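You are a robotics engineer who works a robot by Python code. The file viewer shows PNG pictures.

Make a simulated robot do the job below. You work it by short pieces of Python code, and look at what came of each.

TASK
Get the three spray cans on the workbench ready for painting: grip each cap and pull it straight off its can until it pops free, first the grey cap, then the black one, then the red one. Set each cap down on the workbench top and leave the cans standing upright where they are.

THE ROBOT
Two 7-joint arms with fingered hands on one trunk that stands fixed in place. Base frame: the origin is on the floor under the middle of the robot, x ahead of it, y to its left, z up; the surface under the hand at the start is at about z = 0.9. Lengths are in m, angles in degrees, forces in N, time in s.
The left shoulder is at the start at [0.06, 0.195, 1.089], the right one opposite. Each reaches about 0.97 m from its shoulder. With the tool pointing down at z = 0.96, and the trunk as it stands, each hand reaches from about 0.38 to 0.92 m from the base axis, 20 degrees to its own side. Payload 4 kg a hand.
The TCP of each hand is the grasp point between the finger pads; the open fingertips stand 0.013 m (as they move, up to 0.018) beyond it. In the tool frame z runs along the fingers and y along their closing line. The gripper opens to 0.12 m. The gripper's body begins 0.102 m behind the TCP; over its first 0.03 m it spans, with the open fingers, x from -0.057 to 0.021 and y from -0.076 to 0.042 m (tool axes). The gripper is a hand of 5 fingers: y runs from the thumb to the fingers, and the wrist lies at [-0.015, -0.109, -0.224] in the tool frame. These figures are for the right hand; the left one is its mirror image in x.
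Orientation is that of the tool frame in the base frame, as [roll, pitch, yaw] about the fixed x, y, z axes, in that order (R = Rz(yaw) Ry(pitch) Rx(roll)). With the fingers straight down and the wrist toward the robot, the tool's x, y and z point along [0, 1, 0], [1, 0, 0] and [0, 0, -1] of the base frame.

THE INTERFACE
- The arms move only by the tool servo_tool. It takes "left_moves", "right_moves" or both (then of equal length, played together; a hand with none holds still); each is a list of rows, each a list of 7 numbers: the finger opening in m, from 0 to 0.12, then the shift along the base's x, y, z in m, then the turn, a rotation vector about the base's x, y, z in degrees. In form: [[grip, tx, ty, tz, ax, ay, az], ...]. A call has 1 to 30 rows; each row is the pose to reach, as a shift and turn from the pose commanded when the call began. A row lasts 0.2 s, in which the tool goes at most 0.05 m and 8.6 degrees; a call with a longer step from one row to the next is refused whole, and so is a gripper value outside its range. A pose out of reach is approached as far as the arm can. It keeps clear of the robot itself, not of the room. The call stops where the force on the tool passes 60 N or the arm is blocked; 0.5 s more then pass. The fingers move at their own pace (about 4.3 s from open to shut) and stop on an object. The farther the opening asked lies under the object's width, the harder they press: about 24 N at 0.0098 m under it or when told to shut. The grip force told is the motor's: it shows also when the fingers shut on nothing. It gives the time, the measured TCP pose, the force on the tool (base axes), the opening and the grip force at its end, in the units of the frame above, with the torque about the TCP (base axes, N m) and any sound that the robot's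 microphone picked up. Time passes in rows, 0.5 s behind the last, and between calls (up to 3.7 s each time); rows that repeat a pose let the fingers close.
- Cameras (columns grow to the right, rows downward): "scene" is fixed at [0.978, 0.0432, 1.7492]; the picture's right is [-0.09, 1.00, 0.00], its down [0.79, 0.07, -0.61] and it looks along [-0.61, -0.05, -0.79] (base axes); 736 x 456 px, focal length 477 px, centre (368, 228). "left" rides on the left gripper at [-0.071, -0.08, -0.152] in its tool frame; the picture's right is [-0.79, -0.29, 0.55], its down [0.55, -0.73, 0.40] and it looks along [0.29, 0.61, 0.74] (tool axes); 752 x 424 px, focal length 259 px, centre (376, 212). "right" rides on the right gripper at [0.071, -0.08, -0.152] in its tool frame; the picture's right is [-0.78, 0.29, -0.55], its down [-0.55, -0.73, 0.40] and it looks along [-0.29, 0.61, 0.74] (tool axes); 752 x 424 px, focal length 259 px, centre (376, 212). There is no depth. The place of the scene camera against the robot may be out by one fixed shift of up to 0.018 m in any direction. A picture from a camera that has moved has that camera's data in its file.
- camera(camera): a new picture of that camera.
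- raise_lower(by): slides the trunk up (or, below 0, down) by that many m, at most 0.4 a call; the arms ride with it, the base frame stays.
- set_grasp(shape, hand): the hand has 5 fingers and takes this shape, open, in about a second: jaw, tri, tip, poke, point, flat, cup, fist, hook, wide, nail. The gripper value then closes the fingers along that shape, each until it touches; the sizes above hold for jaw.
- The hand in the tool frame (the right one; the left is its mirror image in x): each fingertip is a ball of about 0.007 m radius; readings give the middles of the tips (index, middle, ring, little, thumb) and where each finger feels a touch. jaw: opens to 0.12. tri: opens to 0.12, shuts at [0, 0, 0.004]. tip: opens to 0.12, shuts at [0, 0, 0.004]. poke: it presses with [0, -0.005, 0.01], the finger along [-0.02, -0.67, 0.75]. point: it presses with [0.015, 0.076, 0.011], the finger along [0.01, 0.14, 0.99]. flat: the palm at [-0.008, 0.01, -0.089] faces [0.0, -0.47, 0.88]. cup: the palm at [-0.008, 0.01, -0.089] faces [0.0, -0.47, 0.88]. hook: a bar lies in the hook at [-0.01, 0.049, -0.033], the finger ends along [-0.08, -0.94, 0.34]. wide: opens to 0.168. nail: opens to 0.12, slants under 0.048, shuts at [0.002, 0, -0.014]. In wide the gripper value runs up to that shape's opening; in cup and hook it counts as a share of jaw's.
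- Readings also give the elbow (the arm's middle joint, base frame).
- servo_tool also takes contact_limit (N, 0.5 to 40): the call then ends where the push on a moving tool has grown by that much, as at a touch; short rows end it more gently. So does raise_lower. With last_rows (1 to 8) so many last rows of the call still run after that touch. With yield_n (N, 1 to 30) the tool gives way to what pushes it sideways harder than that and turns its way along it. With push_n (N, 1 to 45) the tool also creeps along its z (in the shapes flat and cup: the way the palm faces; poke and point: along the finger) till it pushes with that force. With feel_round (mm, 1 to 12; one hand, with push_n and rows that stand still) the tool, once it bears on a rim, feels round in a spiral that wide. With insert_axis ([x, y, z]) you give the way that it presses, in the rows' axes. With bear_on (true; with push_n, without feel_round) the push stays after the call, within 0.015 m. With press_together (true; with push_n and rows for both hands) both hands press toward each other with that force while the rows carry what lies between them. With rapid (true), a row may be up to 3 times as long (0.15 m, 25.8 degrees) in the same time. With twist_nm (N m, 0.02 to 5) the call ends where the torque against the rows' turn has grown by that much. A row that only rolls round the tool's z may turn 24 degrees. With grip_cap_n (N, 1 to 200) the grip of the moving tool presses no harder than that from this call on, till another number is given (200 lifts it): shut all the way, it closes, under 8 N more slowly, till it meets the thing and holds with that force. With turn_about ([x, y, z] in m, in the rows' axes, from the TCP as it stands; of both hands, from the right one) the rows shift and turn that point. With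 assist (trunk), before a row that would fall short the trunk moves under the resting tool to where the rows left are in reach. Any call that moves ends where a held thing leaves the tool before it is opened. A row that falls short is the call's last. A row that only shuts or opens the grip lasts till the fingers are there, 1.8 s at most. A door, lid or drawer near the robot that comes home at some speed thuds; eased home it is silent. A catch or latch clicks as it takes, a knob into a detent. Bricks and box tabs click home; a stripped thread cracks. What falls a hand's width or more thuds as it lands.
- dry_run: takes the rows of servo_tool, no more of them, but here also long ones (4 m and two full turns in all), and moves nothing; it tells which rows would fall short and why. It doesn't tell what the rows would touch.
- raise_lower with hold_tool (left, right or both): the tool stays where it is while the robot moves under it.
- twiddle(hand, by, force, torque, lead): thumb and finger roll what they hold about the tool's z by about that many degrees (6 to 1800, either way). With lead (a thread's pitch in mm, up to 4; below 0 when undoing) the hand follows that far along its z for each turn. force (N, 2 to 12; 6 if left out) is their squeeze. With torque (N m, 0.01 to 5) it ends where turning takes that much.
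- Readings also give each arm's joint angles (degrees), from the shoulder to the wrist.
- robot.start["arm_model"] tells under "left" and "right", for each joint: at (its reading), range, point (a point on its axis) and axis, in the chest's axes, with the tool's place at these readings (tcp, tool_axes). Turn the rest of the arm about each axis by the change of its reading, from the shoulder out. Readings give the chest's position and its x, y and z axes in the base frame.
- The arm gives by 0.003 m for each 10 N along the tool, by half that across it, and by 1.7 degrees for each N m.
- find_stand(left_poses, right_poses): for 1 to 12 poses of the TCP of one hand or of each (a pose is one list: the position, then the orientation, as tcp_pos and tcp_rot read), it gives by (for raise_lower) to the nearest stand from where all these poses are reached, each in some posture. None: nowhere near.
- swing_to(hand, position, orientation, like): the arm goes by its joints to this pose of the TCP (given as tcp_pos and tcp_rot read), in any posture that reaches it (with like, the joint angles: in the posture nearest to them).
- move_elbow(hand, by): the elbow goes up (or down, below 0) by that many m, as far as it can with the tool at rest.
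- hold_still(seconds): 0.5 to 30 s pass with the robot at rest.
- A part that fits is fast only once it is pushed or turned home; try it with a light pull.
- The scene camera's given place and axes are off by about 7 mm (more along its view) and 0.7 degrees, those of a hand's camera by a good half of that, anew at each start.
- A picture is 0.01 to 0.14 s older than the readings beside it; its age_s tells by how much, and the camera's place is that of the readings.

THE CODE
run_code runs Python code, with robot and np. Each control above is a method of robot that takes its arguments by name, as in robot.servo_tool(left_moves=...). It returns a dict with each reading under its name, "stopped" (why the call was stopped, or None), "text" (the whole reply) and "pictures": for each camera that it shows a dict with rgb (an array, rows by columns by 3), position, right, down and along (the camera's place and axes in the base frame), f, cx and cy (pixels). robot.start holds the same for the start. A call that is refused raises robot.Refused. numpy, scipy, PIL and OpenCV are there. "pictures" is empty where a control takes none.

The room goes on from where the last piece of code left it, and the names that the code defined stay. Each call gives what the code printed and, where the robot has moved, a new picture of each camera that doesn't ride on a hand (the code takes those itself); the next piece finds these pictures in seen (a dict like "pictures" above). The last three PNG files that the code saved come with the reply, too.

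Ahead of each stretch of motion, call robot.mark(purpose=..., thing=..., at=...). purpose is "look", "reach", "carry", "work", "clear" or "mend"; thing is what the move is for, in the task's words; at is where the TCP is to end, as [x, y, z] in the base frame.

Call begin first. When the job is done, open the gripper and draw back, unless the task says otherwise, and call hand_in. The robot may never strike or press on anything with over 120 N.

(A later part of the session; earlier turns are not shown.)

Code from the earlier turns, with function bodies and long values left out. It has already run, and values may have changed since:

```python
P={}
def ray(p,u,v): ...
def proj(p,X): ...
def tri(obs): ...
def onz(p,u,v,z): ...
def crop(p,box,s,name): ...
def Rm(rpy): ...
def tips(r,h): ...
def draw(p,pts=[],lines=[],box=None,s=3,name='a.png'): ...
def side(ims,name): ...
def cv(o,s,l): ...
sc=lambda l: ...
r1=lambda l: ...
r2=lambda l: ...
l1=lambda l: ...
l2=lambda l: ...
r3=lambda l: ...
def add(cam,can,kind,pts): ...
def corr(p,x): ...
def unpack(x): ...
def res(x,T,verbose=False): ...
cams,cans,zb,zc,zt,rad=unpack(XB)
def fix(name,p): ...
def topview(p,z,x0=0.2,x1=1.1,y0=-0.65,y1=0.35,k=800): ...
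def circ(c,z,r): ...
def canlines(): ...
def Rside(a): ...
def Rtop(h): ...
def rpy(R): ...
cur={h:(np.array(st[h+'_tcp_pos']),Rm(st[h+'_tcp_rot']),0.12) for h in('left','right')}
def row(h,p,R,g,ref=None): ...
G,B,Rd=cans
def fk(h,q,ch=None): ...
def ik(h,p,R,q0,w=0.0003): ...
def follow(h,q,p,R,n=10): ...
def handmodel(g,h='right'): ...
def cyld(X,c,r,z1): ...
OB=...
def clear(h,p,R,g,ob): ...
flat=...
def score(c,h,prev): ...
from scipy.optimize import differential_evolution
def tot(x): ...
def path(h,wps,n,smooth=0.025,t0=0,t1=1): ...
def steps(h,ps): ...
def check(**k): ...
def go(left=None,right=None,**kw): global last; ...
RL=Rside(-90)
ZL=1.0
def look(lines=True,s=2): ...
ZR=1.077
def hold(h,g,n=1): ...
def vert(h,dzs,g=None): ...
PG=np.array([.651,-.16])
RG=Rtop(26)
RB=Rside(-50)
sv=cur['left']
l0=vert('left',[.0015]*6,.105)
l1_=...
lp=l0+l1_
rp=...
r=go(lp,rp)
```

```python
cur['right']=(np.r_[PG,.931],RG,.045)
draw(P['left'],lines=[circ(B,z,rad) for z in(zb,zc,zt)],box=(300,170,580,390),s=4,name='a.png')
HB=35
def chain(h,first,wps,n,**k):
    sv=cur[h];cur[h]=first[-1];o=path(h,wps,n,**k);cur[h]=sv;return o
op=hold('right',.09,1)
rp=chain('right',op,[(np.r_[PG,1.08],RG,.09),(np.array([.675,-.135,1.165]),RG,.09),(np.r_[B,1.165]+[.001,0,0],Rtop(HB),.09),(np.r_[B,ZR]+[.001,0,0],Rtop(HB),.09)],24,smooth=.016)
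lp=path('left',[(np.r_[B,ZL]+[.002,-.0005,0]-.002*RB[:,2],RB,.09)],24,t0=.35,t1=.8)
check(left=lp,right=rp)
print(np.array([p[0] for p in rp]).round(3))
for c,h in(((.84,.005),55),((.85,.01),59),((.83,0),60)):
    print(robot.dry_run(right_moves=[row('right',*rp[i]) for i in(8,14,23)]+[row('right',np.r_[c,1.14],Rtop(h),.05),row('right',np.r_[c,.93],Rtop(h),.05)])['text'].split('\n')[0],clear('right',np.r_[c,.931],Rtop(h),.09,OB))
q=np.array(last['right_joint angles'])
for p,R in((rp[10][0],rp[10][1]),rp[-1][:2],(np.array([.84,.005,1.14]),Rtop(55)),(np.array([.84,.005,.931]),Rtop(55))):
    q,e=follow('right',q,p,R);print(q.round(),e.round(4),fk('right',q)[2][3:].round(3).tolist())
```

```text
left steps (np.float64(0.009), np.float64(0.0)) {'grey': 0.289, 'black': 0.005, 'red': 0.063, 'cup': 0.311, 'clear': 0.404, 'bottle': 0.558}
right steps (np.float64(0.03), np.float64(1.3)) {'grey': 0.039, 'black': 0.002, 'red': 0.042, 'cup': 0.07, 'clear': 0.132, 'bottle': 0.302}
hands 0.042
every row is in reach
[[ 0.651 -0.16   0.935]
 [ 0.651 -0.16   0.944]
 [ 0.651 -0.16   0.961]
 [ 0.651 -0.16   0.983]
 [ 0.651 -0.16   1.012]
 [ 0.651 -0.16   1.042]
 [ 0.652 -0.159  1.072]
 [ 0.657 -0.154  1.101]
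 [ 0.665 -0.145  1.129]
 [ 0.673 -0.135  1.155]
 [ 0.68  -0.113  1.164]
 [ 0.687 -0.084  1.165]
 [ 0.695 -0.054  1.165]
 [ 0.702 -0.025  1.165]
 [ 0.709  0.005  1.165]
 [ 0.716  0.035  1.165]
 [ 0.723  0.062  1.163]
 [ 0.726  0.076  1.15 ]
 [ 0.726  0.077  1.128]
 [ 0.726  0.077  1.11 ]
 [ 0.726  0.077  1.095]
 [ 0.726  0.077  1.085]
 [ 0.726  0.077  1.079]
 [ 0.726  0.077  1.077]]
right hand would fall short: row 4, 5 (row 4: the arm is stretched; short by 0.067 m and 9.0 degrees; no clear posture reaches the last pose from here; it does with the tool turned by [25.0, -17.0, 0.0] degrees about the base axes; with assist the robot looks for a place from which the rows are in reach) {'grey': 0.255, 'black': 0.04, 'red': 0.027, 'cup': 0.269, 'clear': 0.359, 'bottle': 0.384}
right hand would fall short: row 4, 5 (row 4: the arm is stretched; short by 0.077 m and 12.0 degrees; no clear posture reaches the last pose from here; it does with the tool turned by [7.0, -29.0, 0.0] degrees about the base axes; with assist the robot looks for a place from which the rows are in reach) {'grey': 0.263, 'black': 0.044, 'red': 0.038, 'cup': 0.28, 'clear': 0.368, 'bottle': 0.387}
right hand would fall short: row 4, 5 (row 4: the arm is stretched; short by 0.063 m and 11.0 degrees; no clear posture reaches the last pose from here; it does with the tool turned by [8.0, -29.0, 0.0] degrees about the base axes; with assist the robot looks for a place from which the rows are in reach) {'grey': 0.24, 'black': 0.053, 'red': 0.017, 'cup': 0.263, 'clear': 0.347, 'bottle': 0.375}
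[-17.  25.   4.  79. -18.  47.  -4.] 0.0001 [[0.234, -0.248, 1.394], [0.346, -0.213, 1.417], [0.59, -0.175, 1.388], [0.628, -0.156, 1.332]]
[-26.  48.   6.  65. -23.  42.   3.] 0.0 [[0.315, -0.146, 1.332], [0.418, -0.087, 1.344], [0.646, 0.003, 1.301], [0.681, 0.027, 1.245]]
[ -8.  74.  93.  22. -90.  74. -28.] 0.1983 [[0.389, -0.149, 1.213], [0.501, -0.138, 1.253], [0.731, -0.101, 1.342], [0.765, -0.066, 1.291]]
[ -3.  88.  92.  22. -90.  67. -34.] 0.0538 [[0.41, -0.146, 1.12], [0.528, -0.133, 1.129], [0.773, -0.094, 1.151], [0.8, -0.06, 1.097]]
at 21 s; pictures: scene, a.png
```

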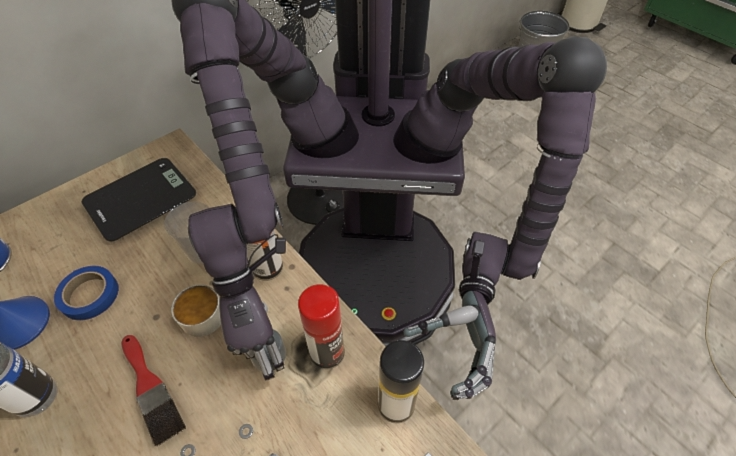

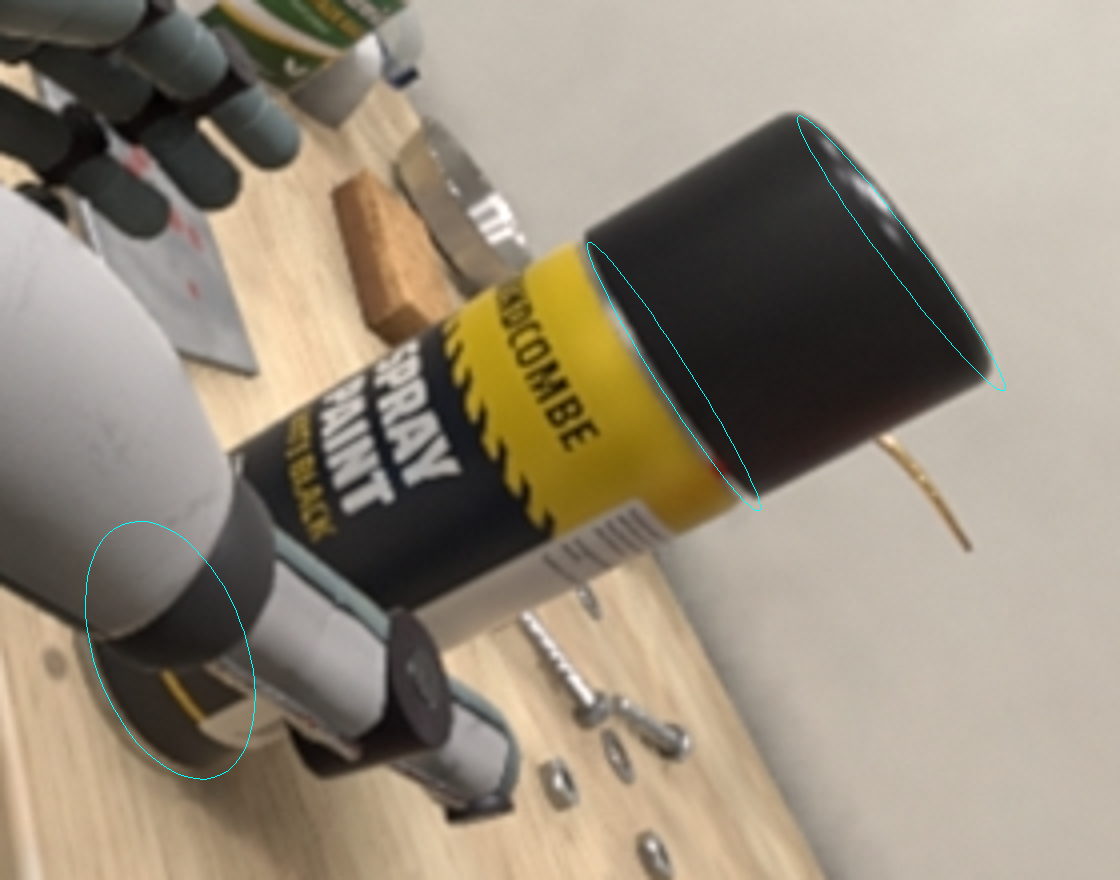

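```python
SP=handmodel(.09);SP=np.r_[SP[:16],SP[32:],[[-.025,.025,-.04,.012],[-.04,.02,-.045,.012],[-.025,-.005,-.045,.012]]]
def uncapped(c): return [(c,.033,1.058),(c,.017,1.07),(c,.009,1.092)]
def score2(c,h,prev,redcap,v=False):
    R=Rtop(h);X=np.r_[c,.931]+SP[:,:3]@R.T
    w=np.r_[c,.931]+R@[-.015,-.109,-.224]
    reach=.67-np.linalg.norm(w-[.06,-.195,1.089])
    ob=uncapped(G)+uncapped(B)+([OB['red']] if redcap else uncapped(Rd))+[OB[k] for k in('cup','clear','bottle')]+[(np.array(p),.033,.954) for p in prev]
    ds=[(cyld(X,*o)-SP[:,3]).min() for o in ob]
    d2=min(np.linalg.norm(np.array(c)-f)-r-.033 for f,r in flat)+.01
    d3=min(np.linalg.norm(np.array(c)-o[0])-o[1]-.033 for o in ob)+.005
    if v:print(np.round(ds,3),round(d2,3),round(d3,3),round(reach,3))
    return min(min(ds),d2,d3,reach+.04)
def tot(x):
    return -min(score2(x[:2],x[2],[PG],True),score2(x[3:5],x[5],[PG,x[:2]],False))+.02*(np.linalg.norm(x[:2]-B)+np.linalg.norm(x[3:5]-Rd))
for seed in range(4):
    o=differential_evolution(tot,[(.55,.82),(-.35,0),(-10,60),(.55,.82),(-.35,0),(-10,60)],seed=seed,maxiter=80,popsize=12,polish=False)
    x=o.x;print(x.round(3).tolist());score2(x[:2],x[2],[PG],True,True);score2(x[3:5],x[5],[PG,x[:2]],False,True)
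```

```text
[0.731, -0.215, 39.643, 0.812, -0.054, 17.202]
[0.096 0.107 0.112 0.2   0.216 0.224 0.1   0.066 0.159 0.194 0.05 ] 0.036 0.036 0.061
[0.207 0.218 0.219 0.035 0.047 0.053 0.035 0.042 0.043 0.221 0.298 0.376
 0.099 0.105] 0.035 0.096 0.008
[0.729, -0.215, 47.142, 0.812, -0.053, 17.819]
[0.097 0.109 0.114 0.193 0.209 0.217 0.114 0.066 0.15  0.182 0.054] 0.038 0.035 0.05
[0.208 0.219 0.22  0.035 0.047 0.053 0.035 0.042 0.042 0.222 0.298 0.376
 0.1   0.106] 0.035 0.095 0.007
[0.729, -0.216, 32.513, 0.812, -0.054, 17.155]
[0.095 0.106 0.111 0.207 0.223 0.231 0.087 0.064 0.163 0.207 0.045] 0.038 0.035 0.074
[0.207 0.218 0.219 0.035 0.046 0.053 0.035 0.042 0.043 0.221 0.297 0.377
 0.099 0.105] 0.035 0.096 0.008
[0.714, -0.235, 16.742, 0.759, -0.109, 59.962]
[0.09  0.101 0.106 0.232 0.247 0.255 0.079 0.042 0.142 0.221 0.046] 0.049 0.037 0.105
[0.136 0.148 0.154 0.089 0.105 0.113 0.037 0.049 0.056 0.157 0.223 0.266
 0.037 0.038] 0.037 0.058 0.009
at 21 s; pictures: none, as the robot has not moved
```

```python
B2=B+np.array([.0012,.001])
HB=30
robot.mark(purpose='clear',thing='grey cap',at=[float(PG[0]),float(PG[1]),.931])
import io,contextlib
def goq(*a,**k):
    with contextlib.redirect_stdout(io.StringIO()): r=go(*a,**k)
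    print('\n'.join(l for l in r['text'].split('\n') if any(w in l for w in('tcp_pos','force','width','touch','heard','stopped','short'))));print('--');return r
r=goq(right=hold('right',.09,1))
assert r['right_grip_width']>.08
rp=path('right',[(np.r_[PG,1.08],RG,.09),(np.array([.675,-.135,1.16]),RG,.09),(np.r_[B2,1.16]+[.001,0,0],Rtop(HB),.09),(np.r_[B2,ZR]+[.001,0,0],Rtop(HB),.09)],23,smooth=.016)
lp=path('left',[(np.r_[B2,ZL]+[.002,-.0005,0]-.002*RB[:,2],RB,.092)],23,t0=.35,t1=.8)
robot.mark(purpose='reach',thing='black cap and its spray can',at=[float(B2[0]),float(B2[1]),ZR])
go(lp,rp)
look()
```

```text
left_tcp_pos: [0.6781, 0.1321, 0.9996]
left_contact_force: [1.8, 0.6, -0.5]
left_mean force: [-0.1, 0.12, 0.07]
left_grip_width: 0.1062
left_gripper_force: 0.1
right_tcp_pos: [0.6497, -0.1604, 0.9309]
right_contact_force: [0.1, 0.6, 0.2]
right_mean force: [-0.01, -0.16, 0.31]
right_grip_width: 0.089
right_gripper_force: 0.0
--
clock: 28.6
left_tcp_pos: [0.7239, 0.0807, 1.0015]
left_tcp_rot: [-78.2, 89.7, -128.3]
left_contact_force: [1.0, -0.1, 0.3]
left_ft_torque: [-0.02, 0.0, 0.0]
left_grip_width: 0.0927
left_gripper_force: 0.0
left_shape: jaw
left_fingertips: [[-0.0065, 0.0535, 0.0053], [0.0106, 0.0539, 0.0052], [0.0271, 0.0533, -0.001], [0.042, 0.0559, -0.015], [0.0006, -0.0535, 0.004]]
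left_joint angles: [3.5, 45.2, -8.4, 110.3, 155.5, 64.9, -93.9]
left_elbow: [0.3343, 0.2891, 1.2886]
right_tcp_pos: [0.7265, 0.0783, 1.0767]
right_tcp_rot: [179.9, 0.4, 119.8]
right_contact_force: [0.8, -0.1, 0.3]
right_ft_torque: [0.04, -0.01, 0.02]
right_grip_width: 0.089
right_gripper_force: 0.1
right_shape: tri
right_fingertips: [[0.0082, 0.0513, 0.0052], [-0.0087, 0.0524, 0.0049], [-0.0234, -0.0113, -0.065], [-0.0368, -0.0096, -0.0724], [-0.0002, -0.0534, 0.0039]]
right_joint angles: [-28.8, 46.6, 2.3, 67.7, -26.4, 40.2, 10.6]
right_elbow: [0.3054, -0.1391, 1.3391]
left joints allow a turn about the tool's z of: [130.0, -230.0]
right joints allow a turn about the tool's z of: [80.0, -50.0]
trunk travel left (down, up): [-0.512, 0.078]
chest position: [0.0029, 0.0007, 1.0878]
chest axes: [[1.0, 0.0, -0.0026], [0.0, 1.0, -0.0007], [0.0026, 0.0007, 1.0]]
at 29 s; pictures: scene, left.png, right.png
```

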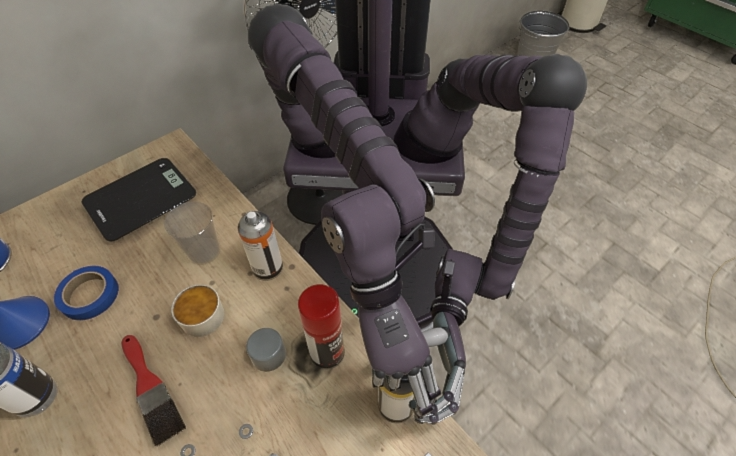

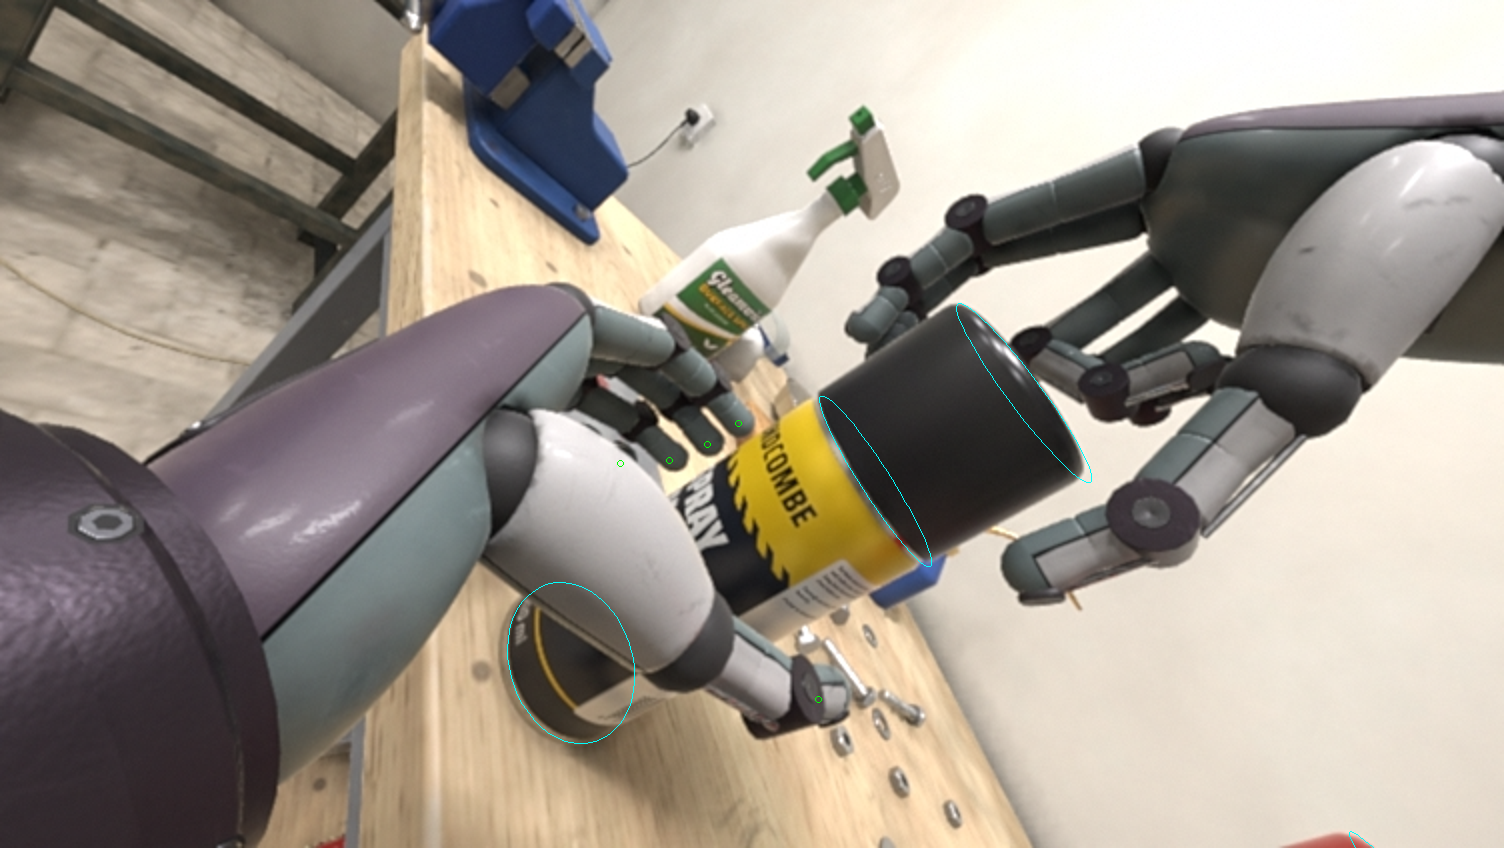

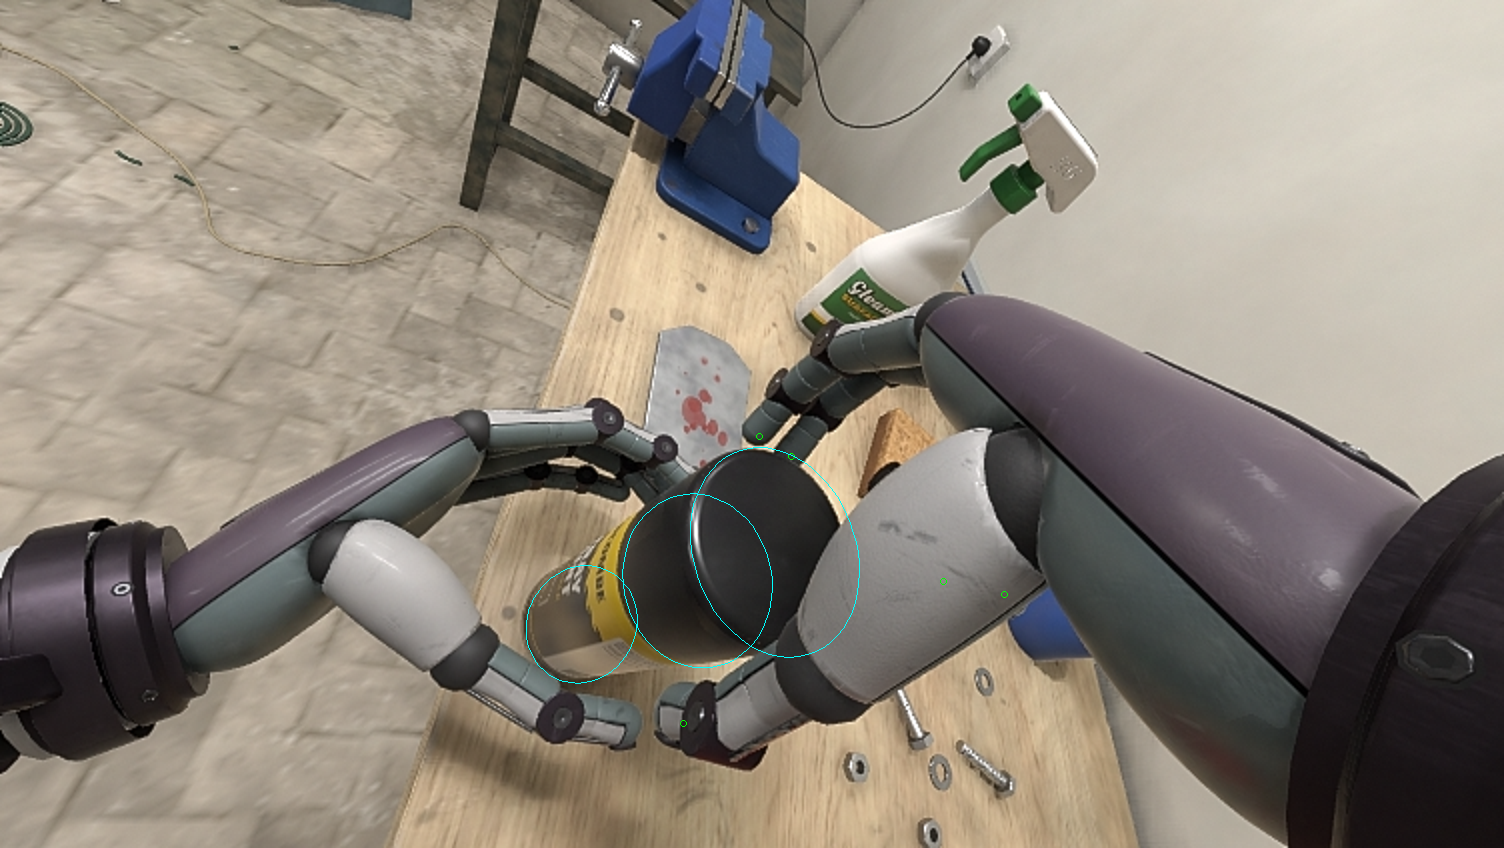

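```python
r=goq(hold('left',.045,3),hold('right',.09,1)+hold('right',.045,2))
assert r['left_gripper_force']>18 and r['right_gripper_force']>18 and min(r['left_grip_width'],r['right_grip_width'])>.05
robot.mark(purpose='work',thing='black cap',at=[float(B2[0]),float(B2[1]),1.102])
r=goq(vert('left',[-.001]+[-.002]*9),vert('right',np.linspace(.0025,.025,10)))
look()
```

```text
left_tcp_pos: [0.7244, 0.081, 1.0017]
left_contact_force: [0.3, 0.6, 0.5]
left_mean force: [-0.04, -0.44, 0.53]
left_grip_width: 0.0567
left_gripper_force: 24.4
left_touch: [[-0.0049, 0.0321, 0.0045], [0.0109, 0.0316, 0.0044], [0.0273, 0.0319, -0.0005], [0.0414, 0.0289, -0.0121], [-0.0008, -0.0326, 0.0028]]
right_tcp_pos: [0.7266, 0.0778, 1.0771]
right_contact_force: [-0.3, -1.6, -0.1]
right_mean force: [-0.04, -0.27, 0.08]
right_grip_width: 0.0561
right_gripper_force: 24.4
right_touch: [[0.0087, 0.0326, 0.005], [-0.0073, 0.0313, 0.0039], -, -, [0.0015, -0.0324, 0.0045]]
--
left_tcp_pos: [0.7259, 0.0792, 1.0012]
left_contact_force: [-0.4, -1.1, 4.0]
left_grip_width: 0.0564
left_gripper_force: 24.4
left_touch: [[-0.0066, 0.0319, 0.0037], [0.0103, 0.0319, 0.0036], [0.0279, 0.0321, 0.0002], [0.042, 0.0287, -0.0125], [-0.0013, -0.0325, 0.0033]]
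right_tcp_pos: [0.7263, 0.0779, 1.1025]
right_contact_force: [0.2, 0.1, 0.1]
right_grip_width: 0.0557
right_gripper_force: 24.2
right_touch: [[0.0092, 0.0332, 0.0053], [-0.0069, 0.0313, 0.0052], -, -, [0.0025, -0.0312, 0.0034]]
heard: pop
--
at 34 s; pictures: scene, left.png, right.png
```

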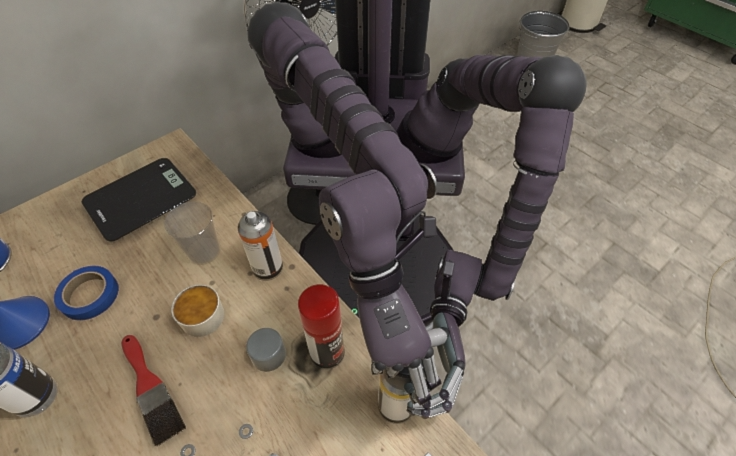

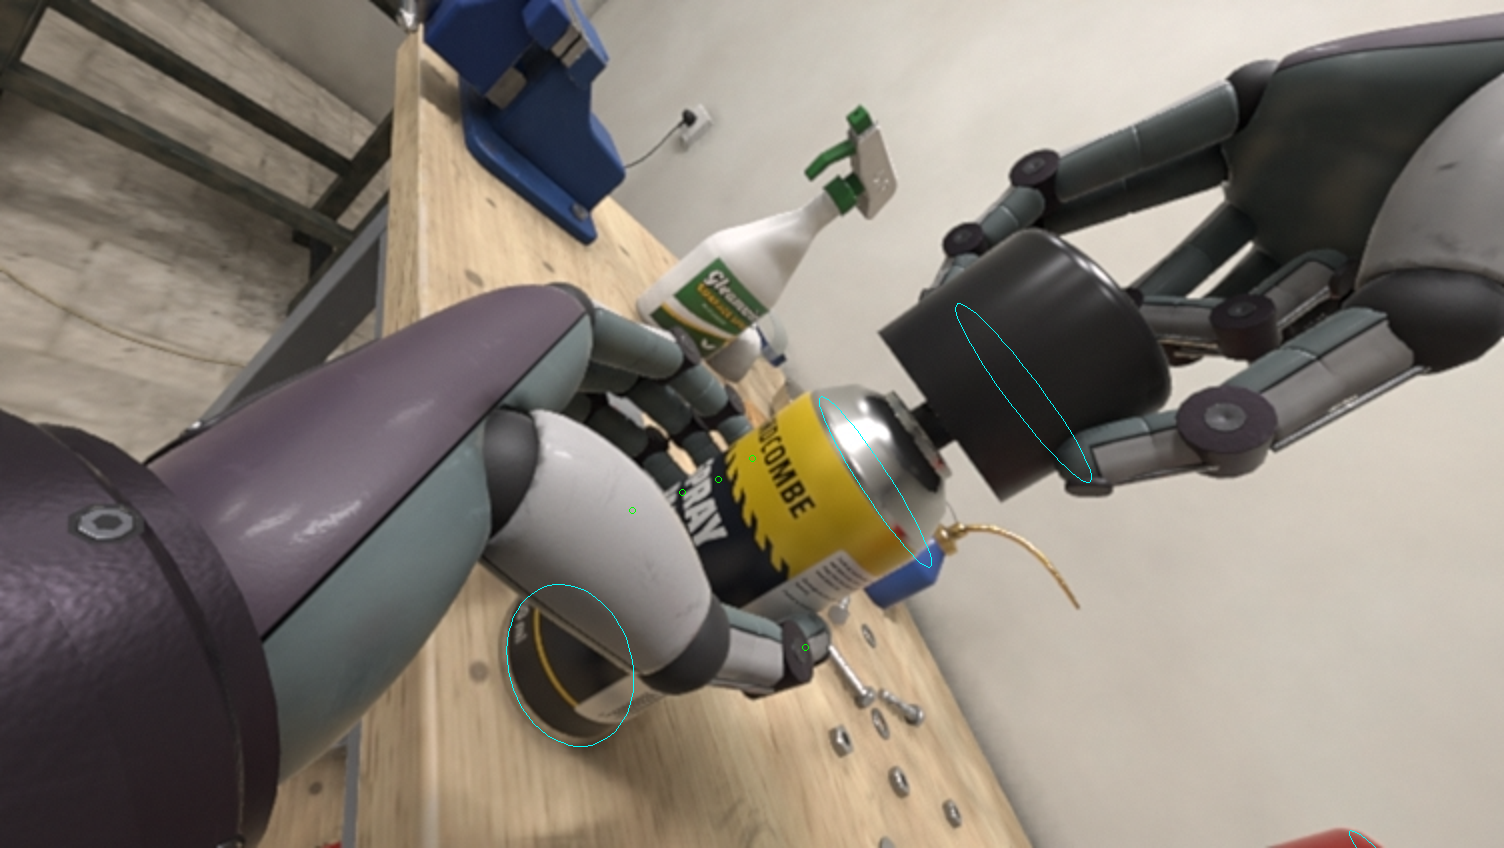

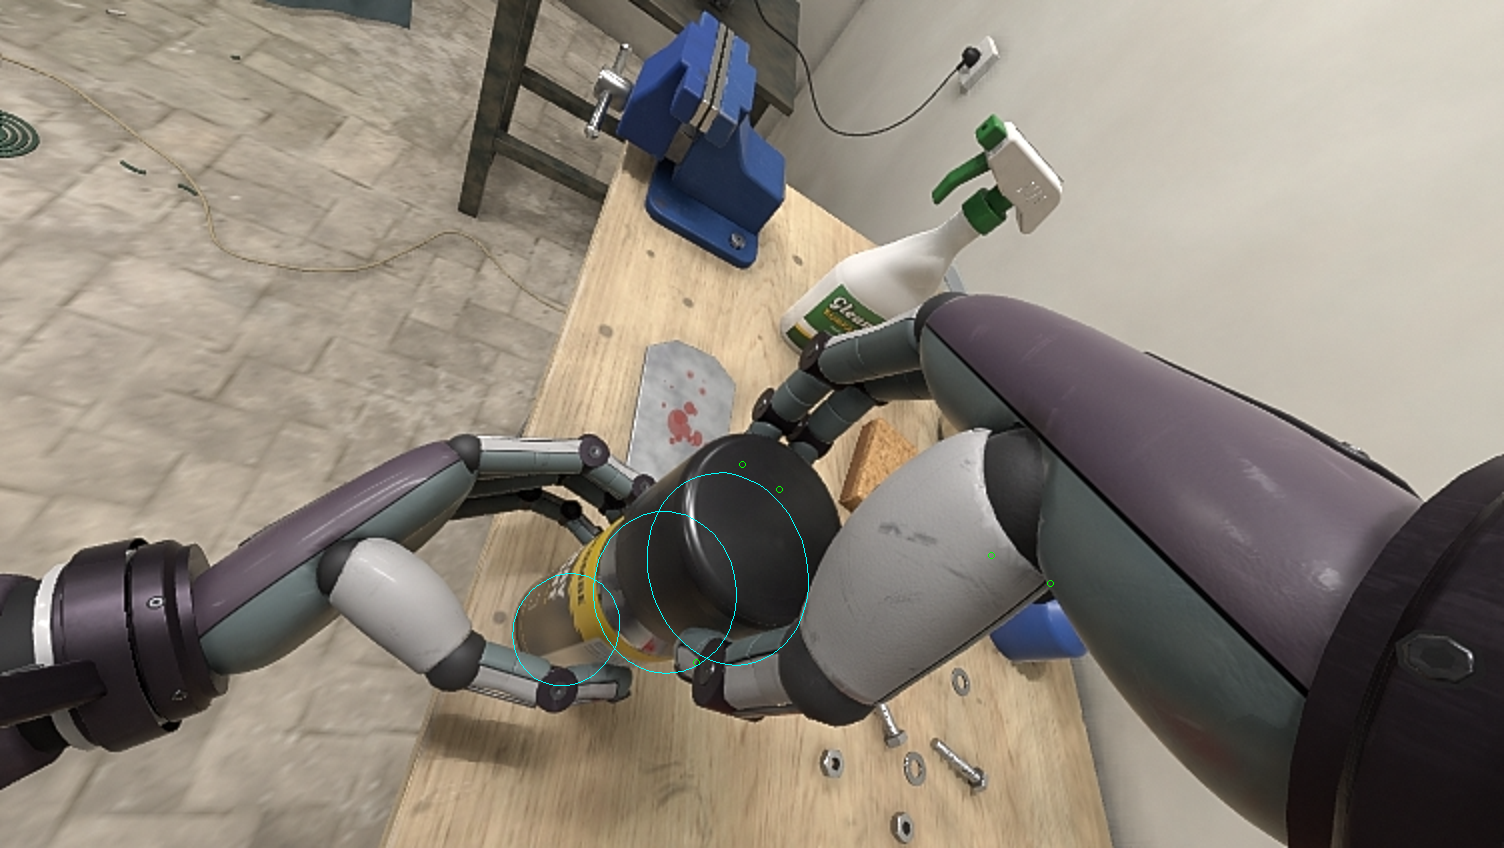

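```python
PB=np.array([.717,-.238]);RPB=Rtop(25)
RR=Rside(-52)
l0=vert('left',[.0015]*6,.10)
lp=l0+chain('left',l0,[(np.r_[B2,ZL]-.092*RB[:,2],RB,.10),(np.r_[Rd,ZL]-.125*RR[:,2],Rside(-55),.10),(np.r_[Rd,ZL]-.06*RR[:,2],RR,.10)],17,smooth=.018)
rp=path('right',[(np.r_[cur['right'][0][:2],1.16],Rtop(HB),.045),(np.array([.735,-.10,1.14]),Rtop(28),.045),(np.r_[PB,1.05],RPB,.045),(np.r_[PB,.940],RPB,.045)],23,smooth=.018)
check(left=lp,right=rp)
print([clear('left',*p,{'b':OB['black']})['b'] for p in lp])
print(robot.dry_run(left_moves=[row('left',*p) for p in lp]+[row('left',np.r_[Rd,ZL],RR,.1)])['text'].split('\n')[0])
print(np.array([p[0] for p in rp[:8]]).round(3))
```

```text
left steps (np.float64(0.024), np.float64(0.8)) {'grey': 0.14, 'black': 0.007, 'red': 0.035, 'cup': 0.21, 'clear': 0.267, 'bottle': 0.501}
right steps (np.float64(0.03), np.float64(0.5)) {'grey': 0.078, 'black': -0.011, 'red': 0.043, 'cup': 0.055, 'clear': 0.15, 'bottle': 0.205}
hands 0.076
every row is in reach
[0.007, 0.007, 0.007, 0.007, 0.007, 0.007, 0.008, 0.011, 0.017, 0.031, 0.047, 0.049, 0.04, 0.035, 0.036, 0.044, 0.052, 0.054, 0.048, 0.043, 0.04, 0.038, 0.038]
every row is in reach
[[ 0.728  0.078  1.106]
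 [ 0.728  0.078  1.116]
 [ 0.728  0.078  1.132]
 [ 0.728  0.073  1.15 ]
 [ 0.729  0.054  1.156]
 [ 0.73   0.025  1.154]
 [ 0.731 -0.005  1.151]
 [ 0.732 -0.034  1.147]]
at 34 s; pictures: scene
```

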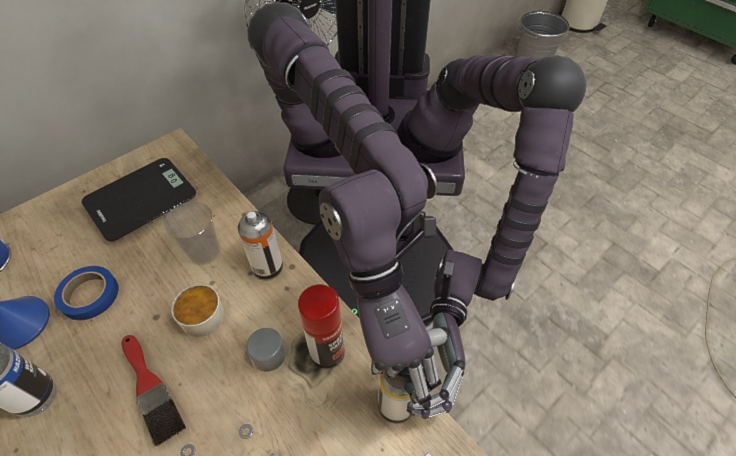

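```python
robot.mark(purpose='carry',thing='black cap',at=[float(PB[0]),float(PB[1]),.931])
r=goq(lp,rp)
if not r['stopped']:
    r=go(right=vert('right',[-.003,-.006,-.008,-.010,-.012,-.014,-.016]),contact_limit=3)
look()
```

```text
left_tcp_pos: [0.6009, -0.0068, 1.0024]
left_contact_force: [0.2, 0.3, 0.5]
left_grip_width: 0.0991
left_gripper_force: 0.1
right_tcp_pos: [0.715, -0.2376, 0.9397]
right_contact_force: [-0.6, -0.2, -1.1]
right_grip_width: 0.0555
right_gripper_force: 23.7
right_touch: [[0.008, 0.033, 0.005], [-0.007, 0.0305, 0.005], -, -, [0.0026, -0.0303, 0.0043]]
--
clock: 42.0
left_tcp_pos: [0.6009, -0.0067, 1.0023]
left_tcp_rot: [-68.0, 89.7, -120.1]
left_contact_force: [-0.1, -0.1, -0.2]
left_ft_torque: [0.01, -0.01, 0.0]
left_grip_width: 0.0991
left_gripper_force: 0.0
left_shape: jaw
left_fingertips: [[-0.006, 0.0568, 0.0053], [0.0116, 0.0576, 0.0052], [0.0272, 0.0564, 0.0], [0.0429, 0.0602, -0.0154], [0.0004, -0.0576, 0.0043]]
left_joint angles: [0.9, 44.4, -1.2, 132.3, 163.9, 81.9, -107.4]
left_elbow: [0.3319, 0.2788, 1.3007]
right_tcp_pos: [0.7162, -0.2393, 0.9276]
right_tcp_rot: [-179.9, 0.3, 115.0]
right_contact_force: [-0.2, 0.2, 0.7]
right_ft_torque: [-0.01, -0.05, -0.01]
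right_grip_width: 0.0552
right_gripper_force: 24.4
right_shape: tri
right_fingertips: [[0.0094, 0.037, 0.0051], [-0.0079, 0.0357, 0.0053], [-0.0245, -0.0058, -0.0781], [-0.0382, -0.0072, -0.0836], [0.0004, -0.0346, 0.0046]]
right_touch: [[0.0089, 0.0332, 0.0051], [-0.0069, 0.0325, 0.0046], -, -, [0.0012, -0.0313, 0.0044]]
right_joint angles: [4.5, 37.0, 4.9, 87.9, -11.6, 22.2, -23.1]
right_elbow: [0.3011, -0.2964, 1.3264]
right joints allow a turn about the tool's z of: [150.0, -80.0]
trunk travel left (down, up): [-0.512, 0.078]
chest position: [0.0029, -0.0011, 1.0887]
chest axes: [[1.0, 0.0, -0.0023], [0.0, 1.0, 0.0003], [0.0023, -0.0003, 1.0]]
stopped in row 7 (right hand): the force on the tool changed by as much as was asked; the commanded pose now lies on the row's line, as far along as the tool got
at 42 s; pictures: scene, left.png, right.png
```

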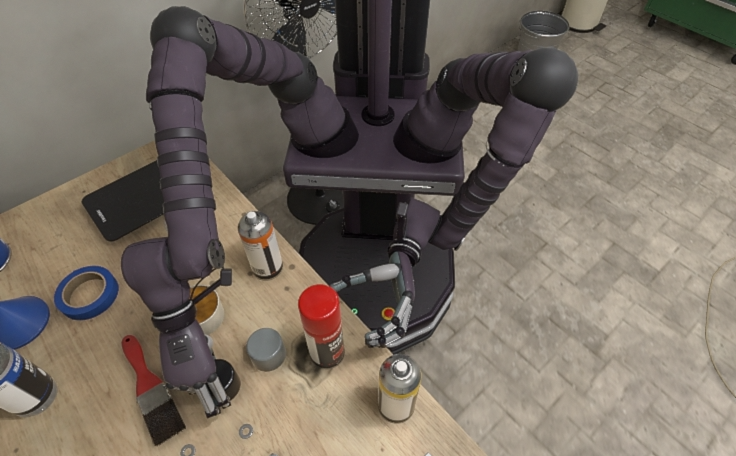

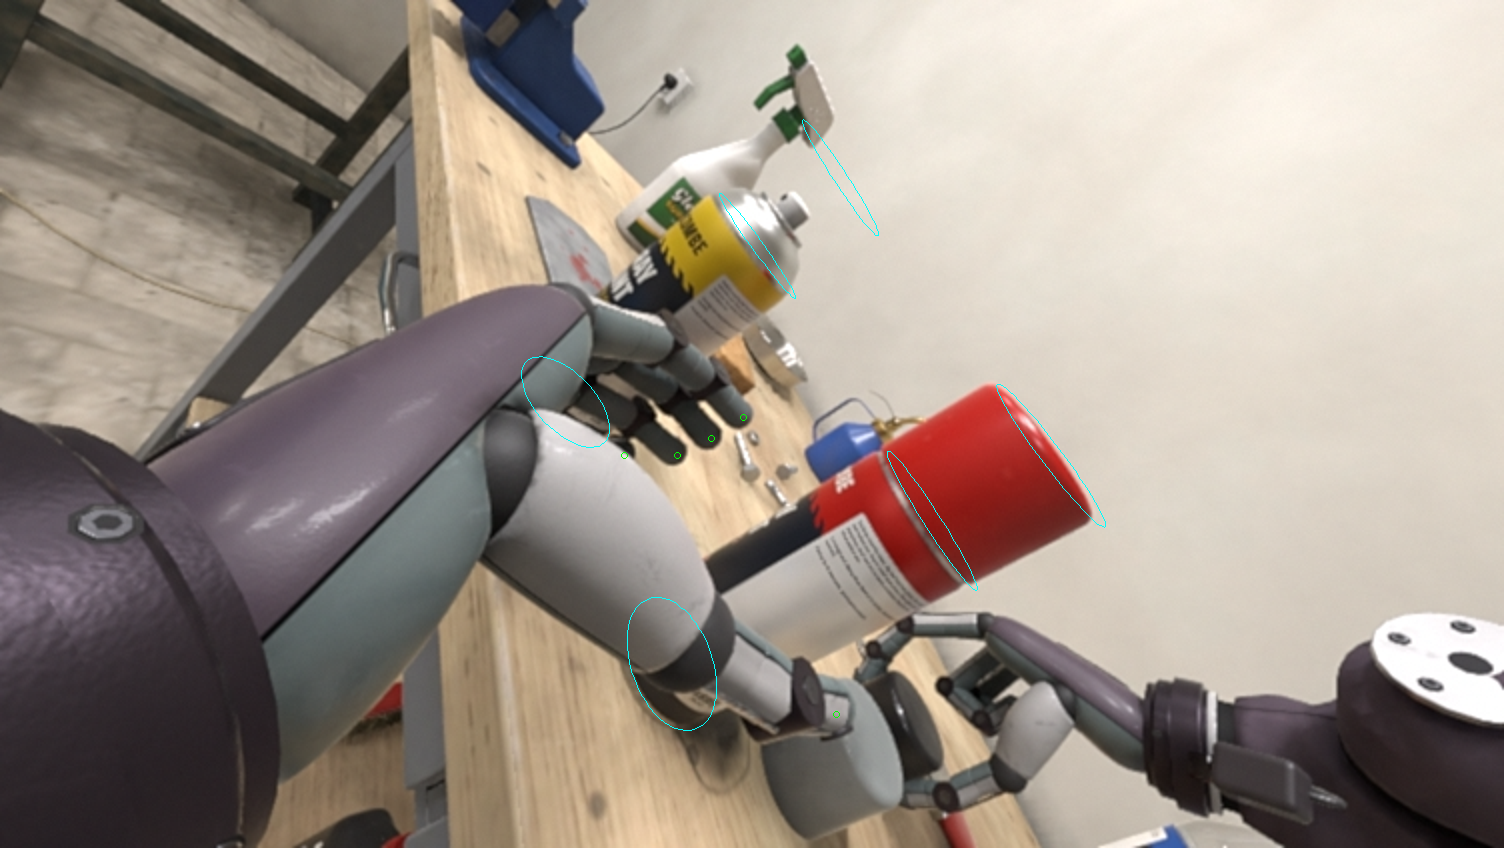

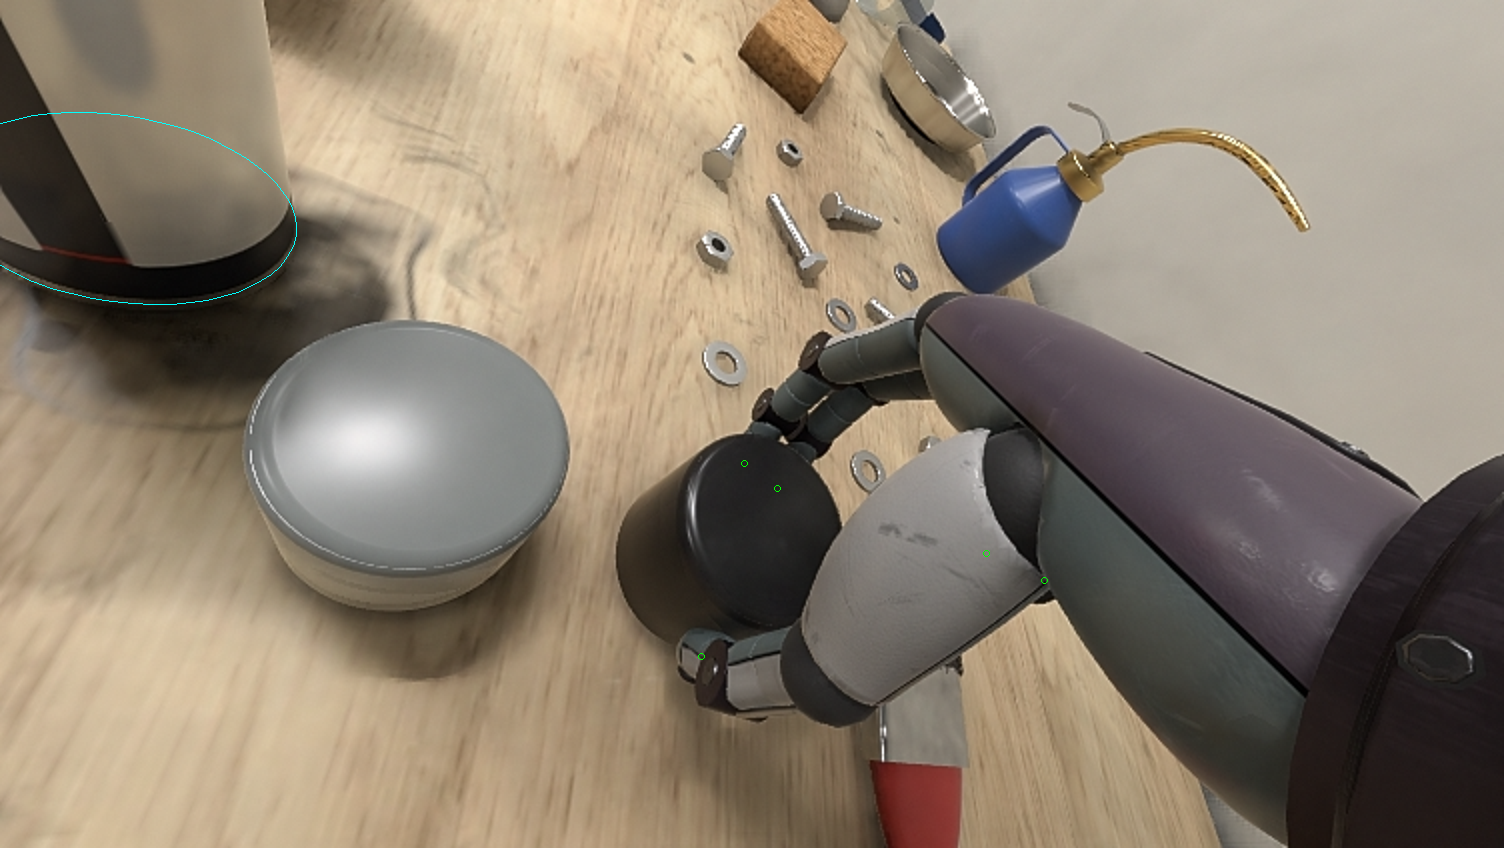

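```python
cur['right']=(np.r_[PB,.9277],RPB,.045)
R2=Rd+np.array([.0008,.0006]);HR=30
def redpaths():
    rp=path('right',[(np.r_[PB,1.03],RPB,.09),(np.array([.68,-.155,1.16]),Rtop(28),.09),(np.r_[R2,1.16]+[.001,0,0],Rtop(HR),.09),(np.r_[R2,ZR]+[.001,0,0],Rtop(HR),.09)],21,smooth=.016)
    lp=path('left',[(np.r_[R2,ZL-.001]+[.002,0,0]-.002*RR[:,2],RR,.092)],21,t0=.3,t1=.8)
    return lp,rp
lp,rp=redpaths();check(left=lp,right=rp)
def uncapped(c): return [(c,.033,1.056),(c,.017,1.068),(c,.009,1.082)]
for c,h in(((.765,-.11),50),((.76,-.11),58),((.75,-.115),52),((.79,-.07),25),((.80,-.06),18),((.77,-.10),45)):
    print(c,h,robot.dry_run(right_moves=[row('right',*rp[i]) for i in(8,14,20)]+[row('right',np.r_[R2,1.15],Rtop(30),.05),row('right',np.r_[c,1.08],Rtop(h),.05),row('right',np.r_[c,.924],Rtop(h),.05)])['text'].split('\n')[0]);score2(np.array(c),h,[PG,PB],False,True)
    q=np.array(last['right_joint angles'])
    for p,R in(rp[-1][:2],(np.r_[c,1.08],Rtop(h)),(np.r_[c,.93],Rtop(h))):q,e=follow('right',q,p,R,6)
    print('  ',q.round(),fk('right',q)[2][3:6].round(3).tolist())
```

```text
left steps (np.float64(0.008), np.float64(0.0)) {'grey': 0.136, 'black': 0.025, 'red': 0.005, 'cup': 0.168, 'clear': 0.248, 'bottle': 0.447}
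right steps (np.float64(0.029), np.float64(0.5)) {'grey': 0.078, 'black': 0.049, 'red': 0.001, 'cup': 0.042, 'clear': 0.146, 'bottle': 0.205}
hands 0.043
every row is in reach
(0.765, -0.11) 50 every row is in reach
[0.143 0.156 0.162 0.102 0.118 0.126 0.024 0.034 0.04  0.16  0.237 0.274
 0.036 0.044] 0.033 0.063 0.02
   [  2.  53.  17.  63. -10.  41. -43.] [[0.364, -0.256, 1.262], [0.481, -0.231, 1.255], [0.707, -0.203, 1.154]]
(0.76, -0.11) 58 every row is in reach
[0.137 0.15  0.155 0.092 0.108 0.116 0.036 0.047 0.053 0.157 0.225 0.266
 0.037 0.04 ] 0.035 0.059 0.012
   [  4.  55.  20.  60.  -9.  47. -51.] [[0.369, -0.261, 1.25], [0.487, -0.239, 1.249], [0.715, -0.21, 1.154]]
(0.75, -0.115) 52 every row is in reach
[0.127 0.139 0.145 0.098 0.114 0.122 0.029 0.04  0.046 0.146 0.221 0.269
 0.022 0.037] 0.036 0.048 0.032
   [  3.  51.  17.  67.  -8.  40. -45.] [[0.357, -0.265, 1.272], [0.473, -0.24, 1.262], [0.695, -0.21, 1.154]]
(0.79, -0.07) 25 every row is in reach
[0.186 0.196 0.199 0.069 0.082 0.089 0.007 0.011 0.007 0.196 0.27  0.348
 0.069 0.103] 0.03 0.09 0.026
   [-13.  55.  -1.  67. -19.  27.  -4.] [[0.361, -0.188, 1.278], [0.474, -0.155, 1.26], [0.698, -0.129, 1.154]]
(0.8, -0.06) 18 every row is in reach
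[0.195 0.206 0.209 0.045 0.057 0.063 0.023 0.03  0.031 0.21  0.285 0.37
 0.085 0.12 ] 0.033 0.095 0.02
   [-18.  57.  -6.  66. -21.  27.   8.] [[0.362, -0.164, 1.273], [0.475, -0.13, 1.255], [0.701, -0.108, 1.154]]
(0.77, -0.1) 45 every row is in reach
[0.154 0.167 0.173 0.101 0.117 0.125 0.011 0.018 0.023 0.168 0.243 0.29
 0.04  0.058] 0.03 0.072 0.023
   [ -1.  53.  14.  65. -11.  37. -35.] [[0.364, -0.245, 1.266], [0.48, -0.218, 1.258], [0.704, -0.187, 1.154]]
at 42 s; pictures: scene
```

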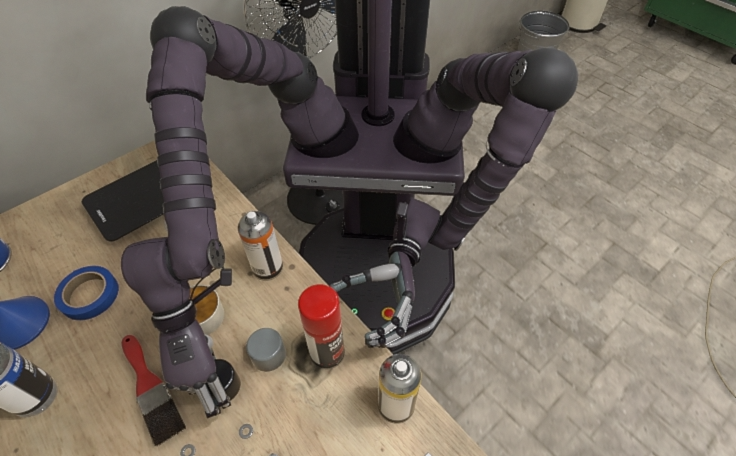

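```python
robot.mark(purpose='clear',thing='black cap',at=[float(PB[0]),float(PB[1]),.928])
r=goq(right=hold('right',.09,1))
assert r['right_grip_width']>.08
HR=35
lp,rp=redpaths()
robot.mark(purpose='reach',thing='red cap and its spray can',at=[float(R2[0]),float(R2[1]),ZR])
go(lp,rp)
look()
```

```text
left_tcp_pos: [0.6008, -0.0068, 1.0025]
left_contact_force: [-0.1, -0.5, 0.5]
left_mean force: [0.01, 0.24, 0.08]
left_grip_width: 0.0991
left_gripper_force: 0.1
right_tcp_pos: [0.716, -0.2394, 0.9273]
right_contact_force: [-0.5, -1.5, -0.4]
right_mean force: [0.13, 0.24, 0.3]
right_grip_width: 0.0924
right_gripper_force: 0.1
--
clock: 48.3
left_tcp_pos: [0.6398, -0.052, 1.0004]
left_tcp_rot: [-68.0, 89.7, -120.1]
left_contact_force: [-0.1, 0.4, -0.9]
left_ft_torque: [0.02, -0.01, -0.02]
left_grip_width: 0.0909
left_gripper_force: 0.0
left_shape: jaw
left_fingertips: [[-0.0063, 0.0525, 0.0055], [0.0101, 0.0528, 0.0051], [0.0267, 0.0537, 0.0002], [0.0415, 0.0563, -0.016], [-0.0004, -0.0539, 0.0037]]
left_joint angles: [18.9, 56.9, 25.1, 122.9, 164.0, 75.8, -128.5]
left_elbow: [0.3653, 0.3339, 1.213]
right_tcp_pos: [0.6398, -0.0542, 1.0782]
right_tcp_rot: [179.9, 0.3, 124.9]
right_contact_force: [-0.3, -0.7, 0.5]
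right_ft_torque: [0.03, -0.03, 0.03]
right_grip_width: 0.0924
right_gripper_force: 0.0
right_shape: tri
right_fingertips: [[0.0094, 0.0529, 0.0049], [-0.0074, 0.0525, 0.0056], [-0.0242, -0.0101, -0.0658], [-0.0363, -0.0116, -0.073], [-0.0003, -0.0525, 0.0038]]
right_joint angles: [-17.8, 23.6, 5.6, 97.0, -20.3, 32.0, -3.4]
right_elbow: [0.2266, -0.2491, 1.3987]
left joints allow a turn about the tool's z of: [110.0, 0.0]
right joints allow a turn about the tool's z of: [150.0, -100.0]
trunk travel left (down, up): [-0.512, 0.078]
chest position: [0.0026, 0.0002, 1.0884]
chest axes: [[1.0, 0.0, -0.0022], [0.0, 1.0, -0.0001], [0.0022, 0.0001, 1.0]]
at 48 s; pictures: scene, left.png, right.png
```

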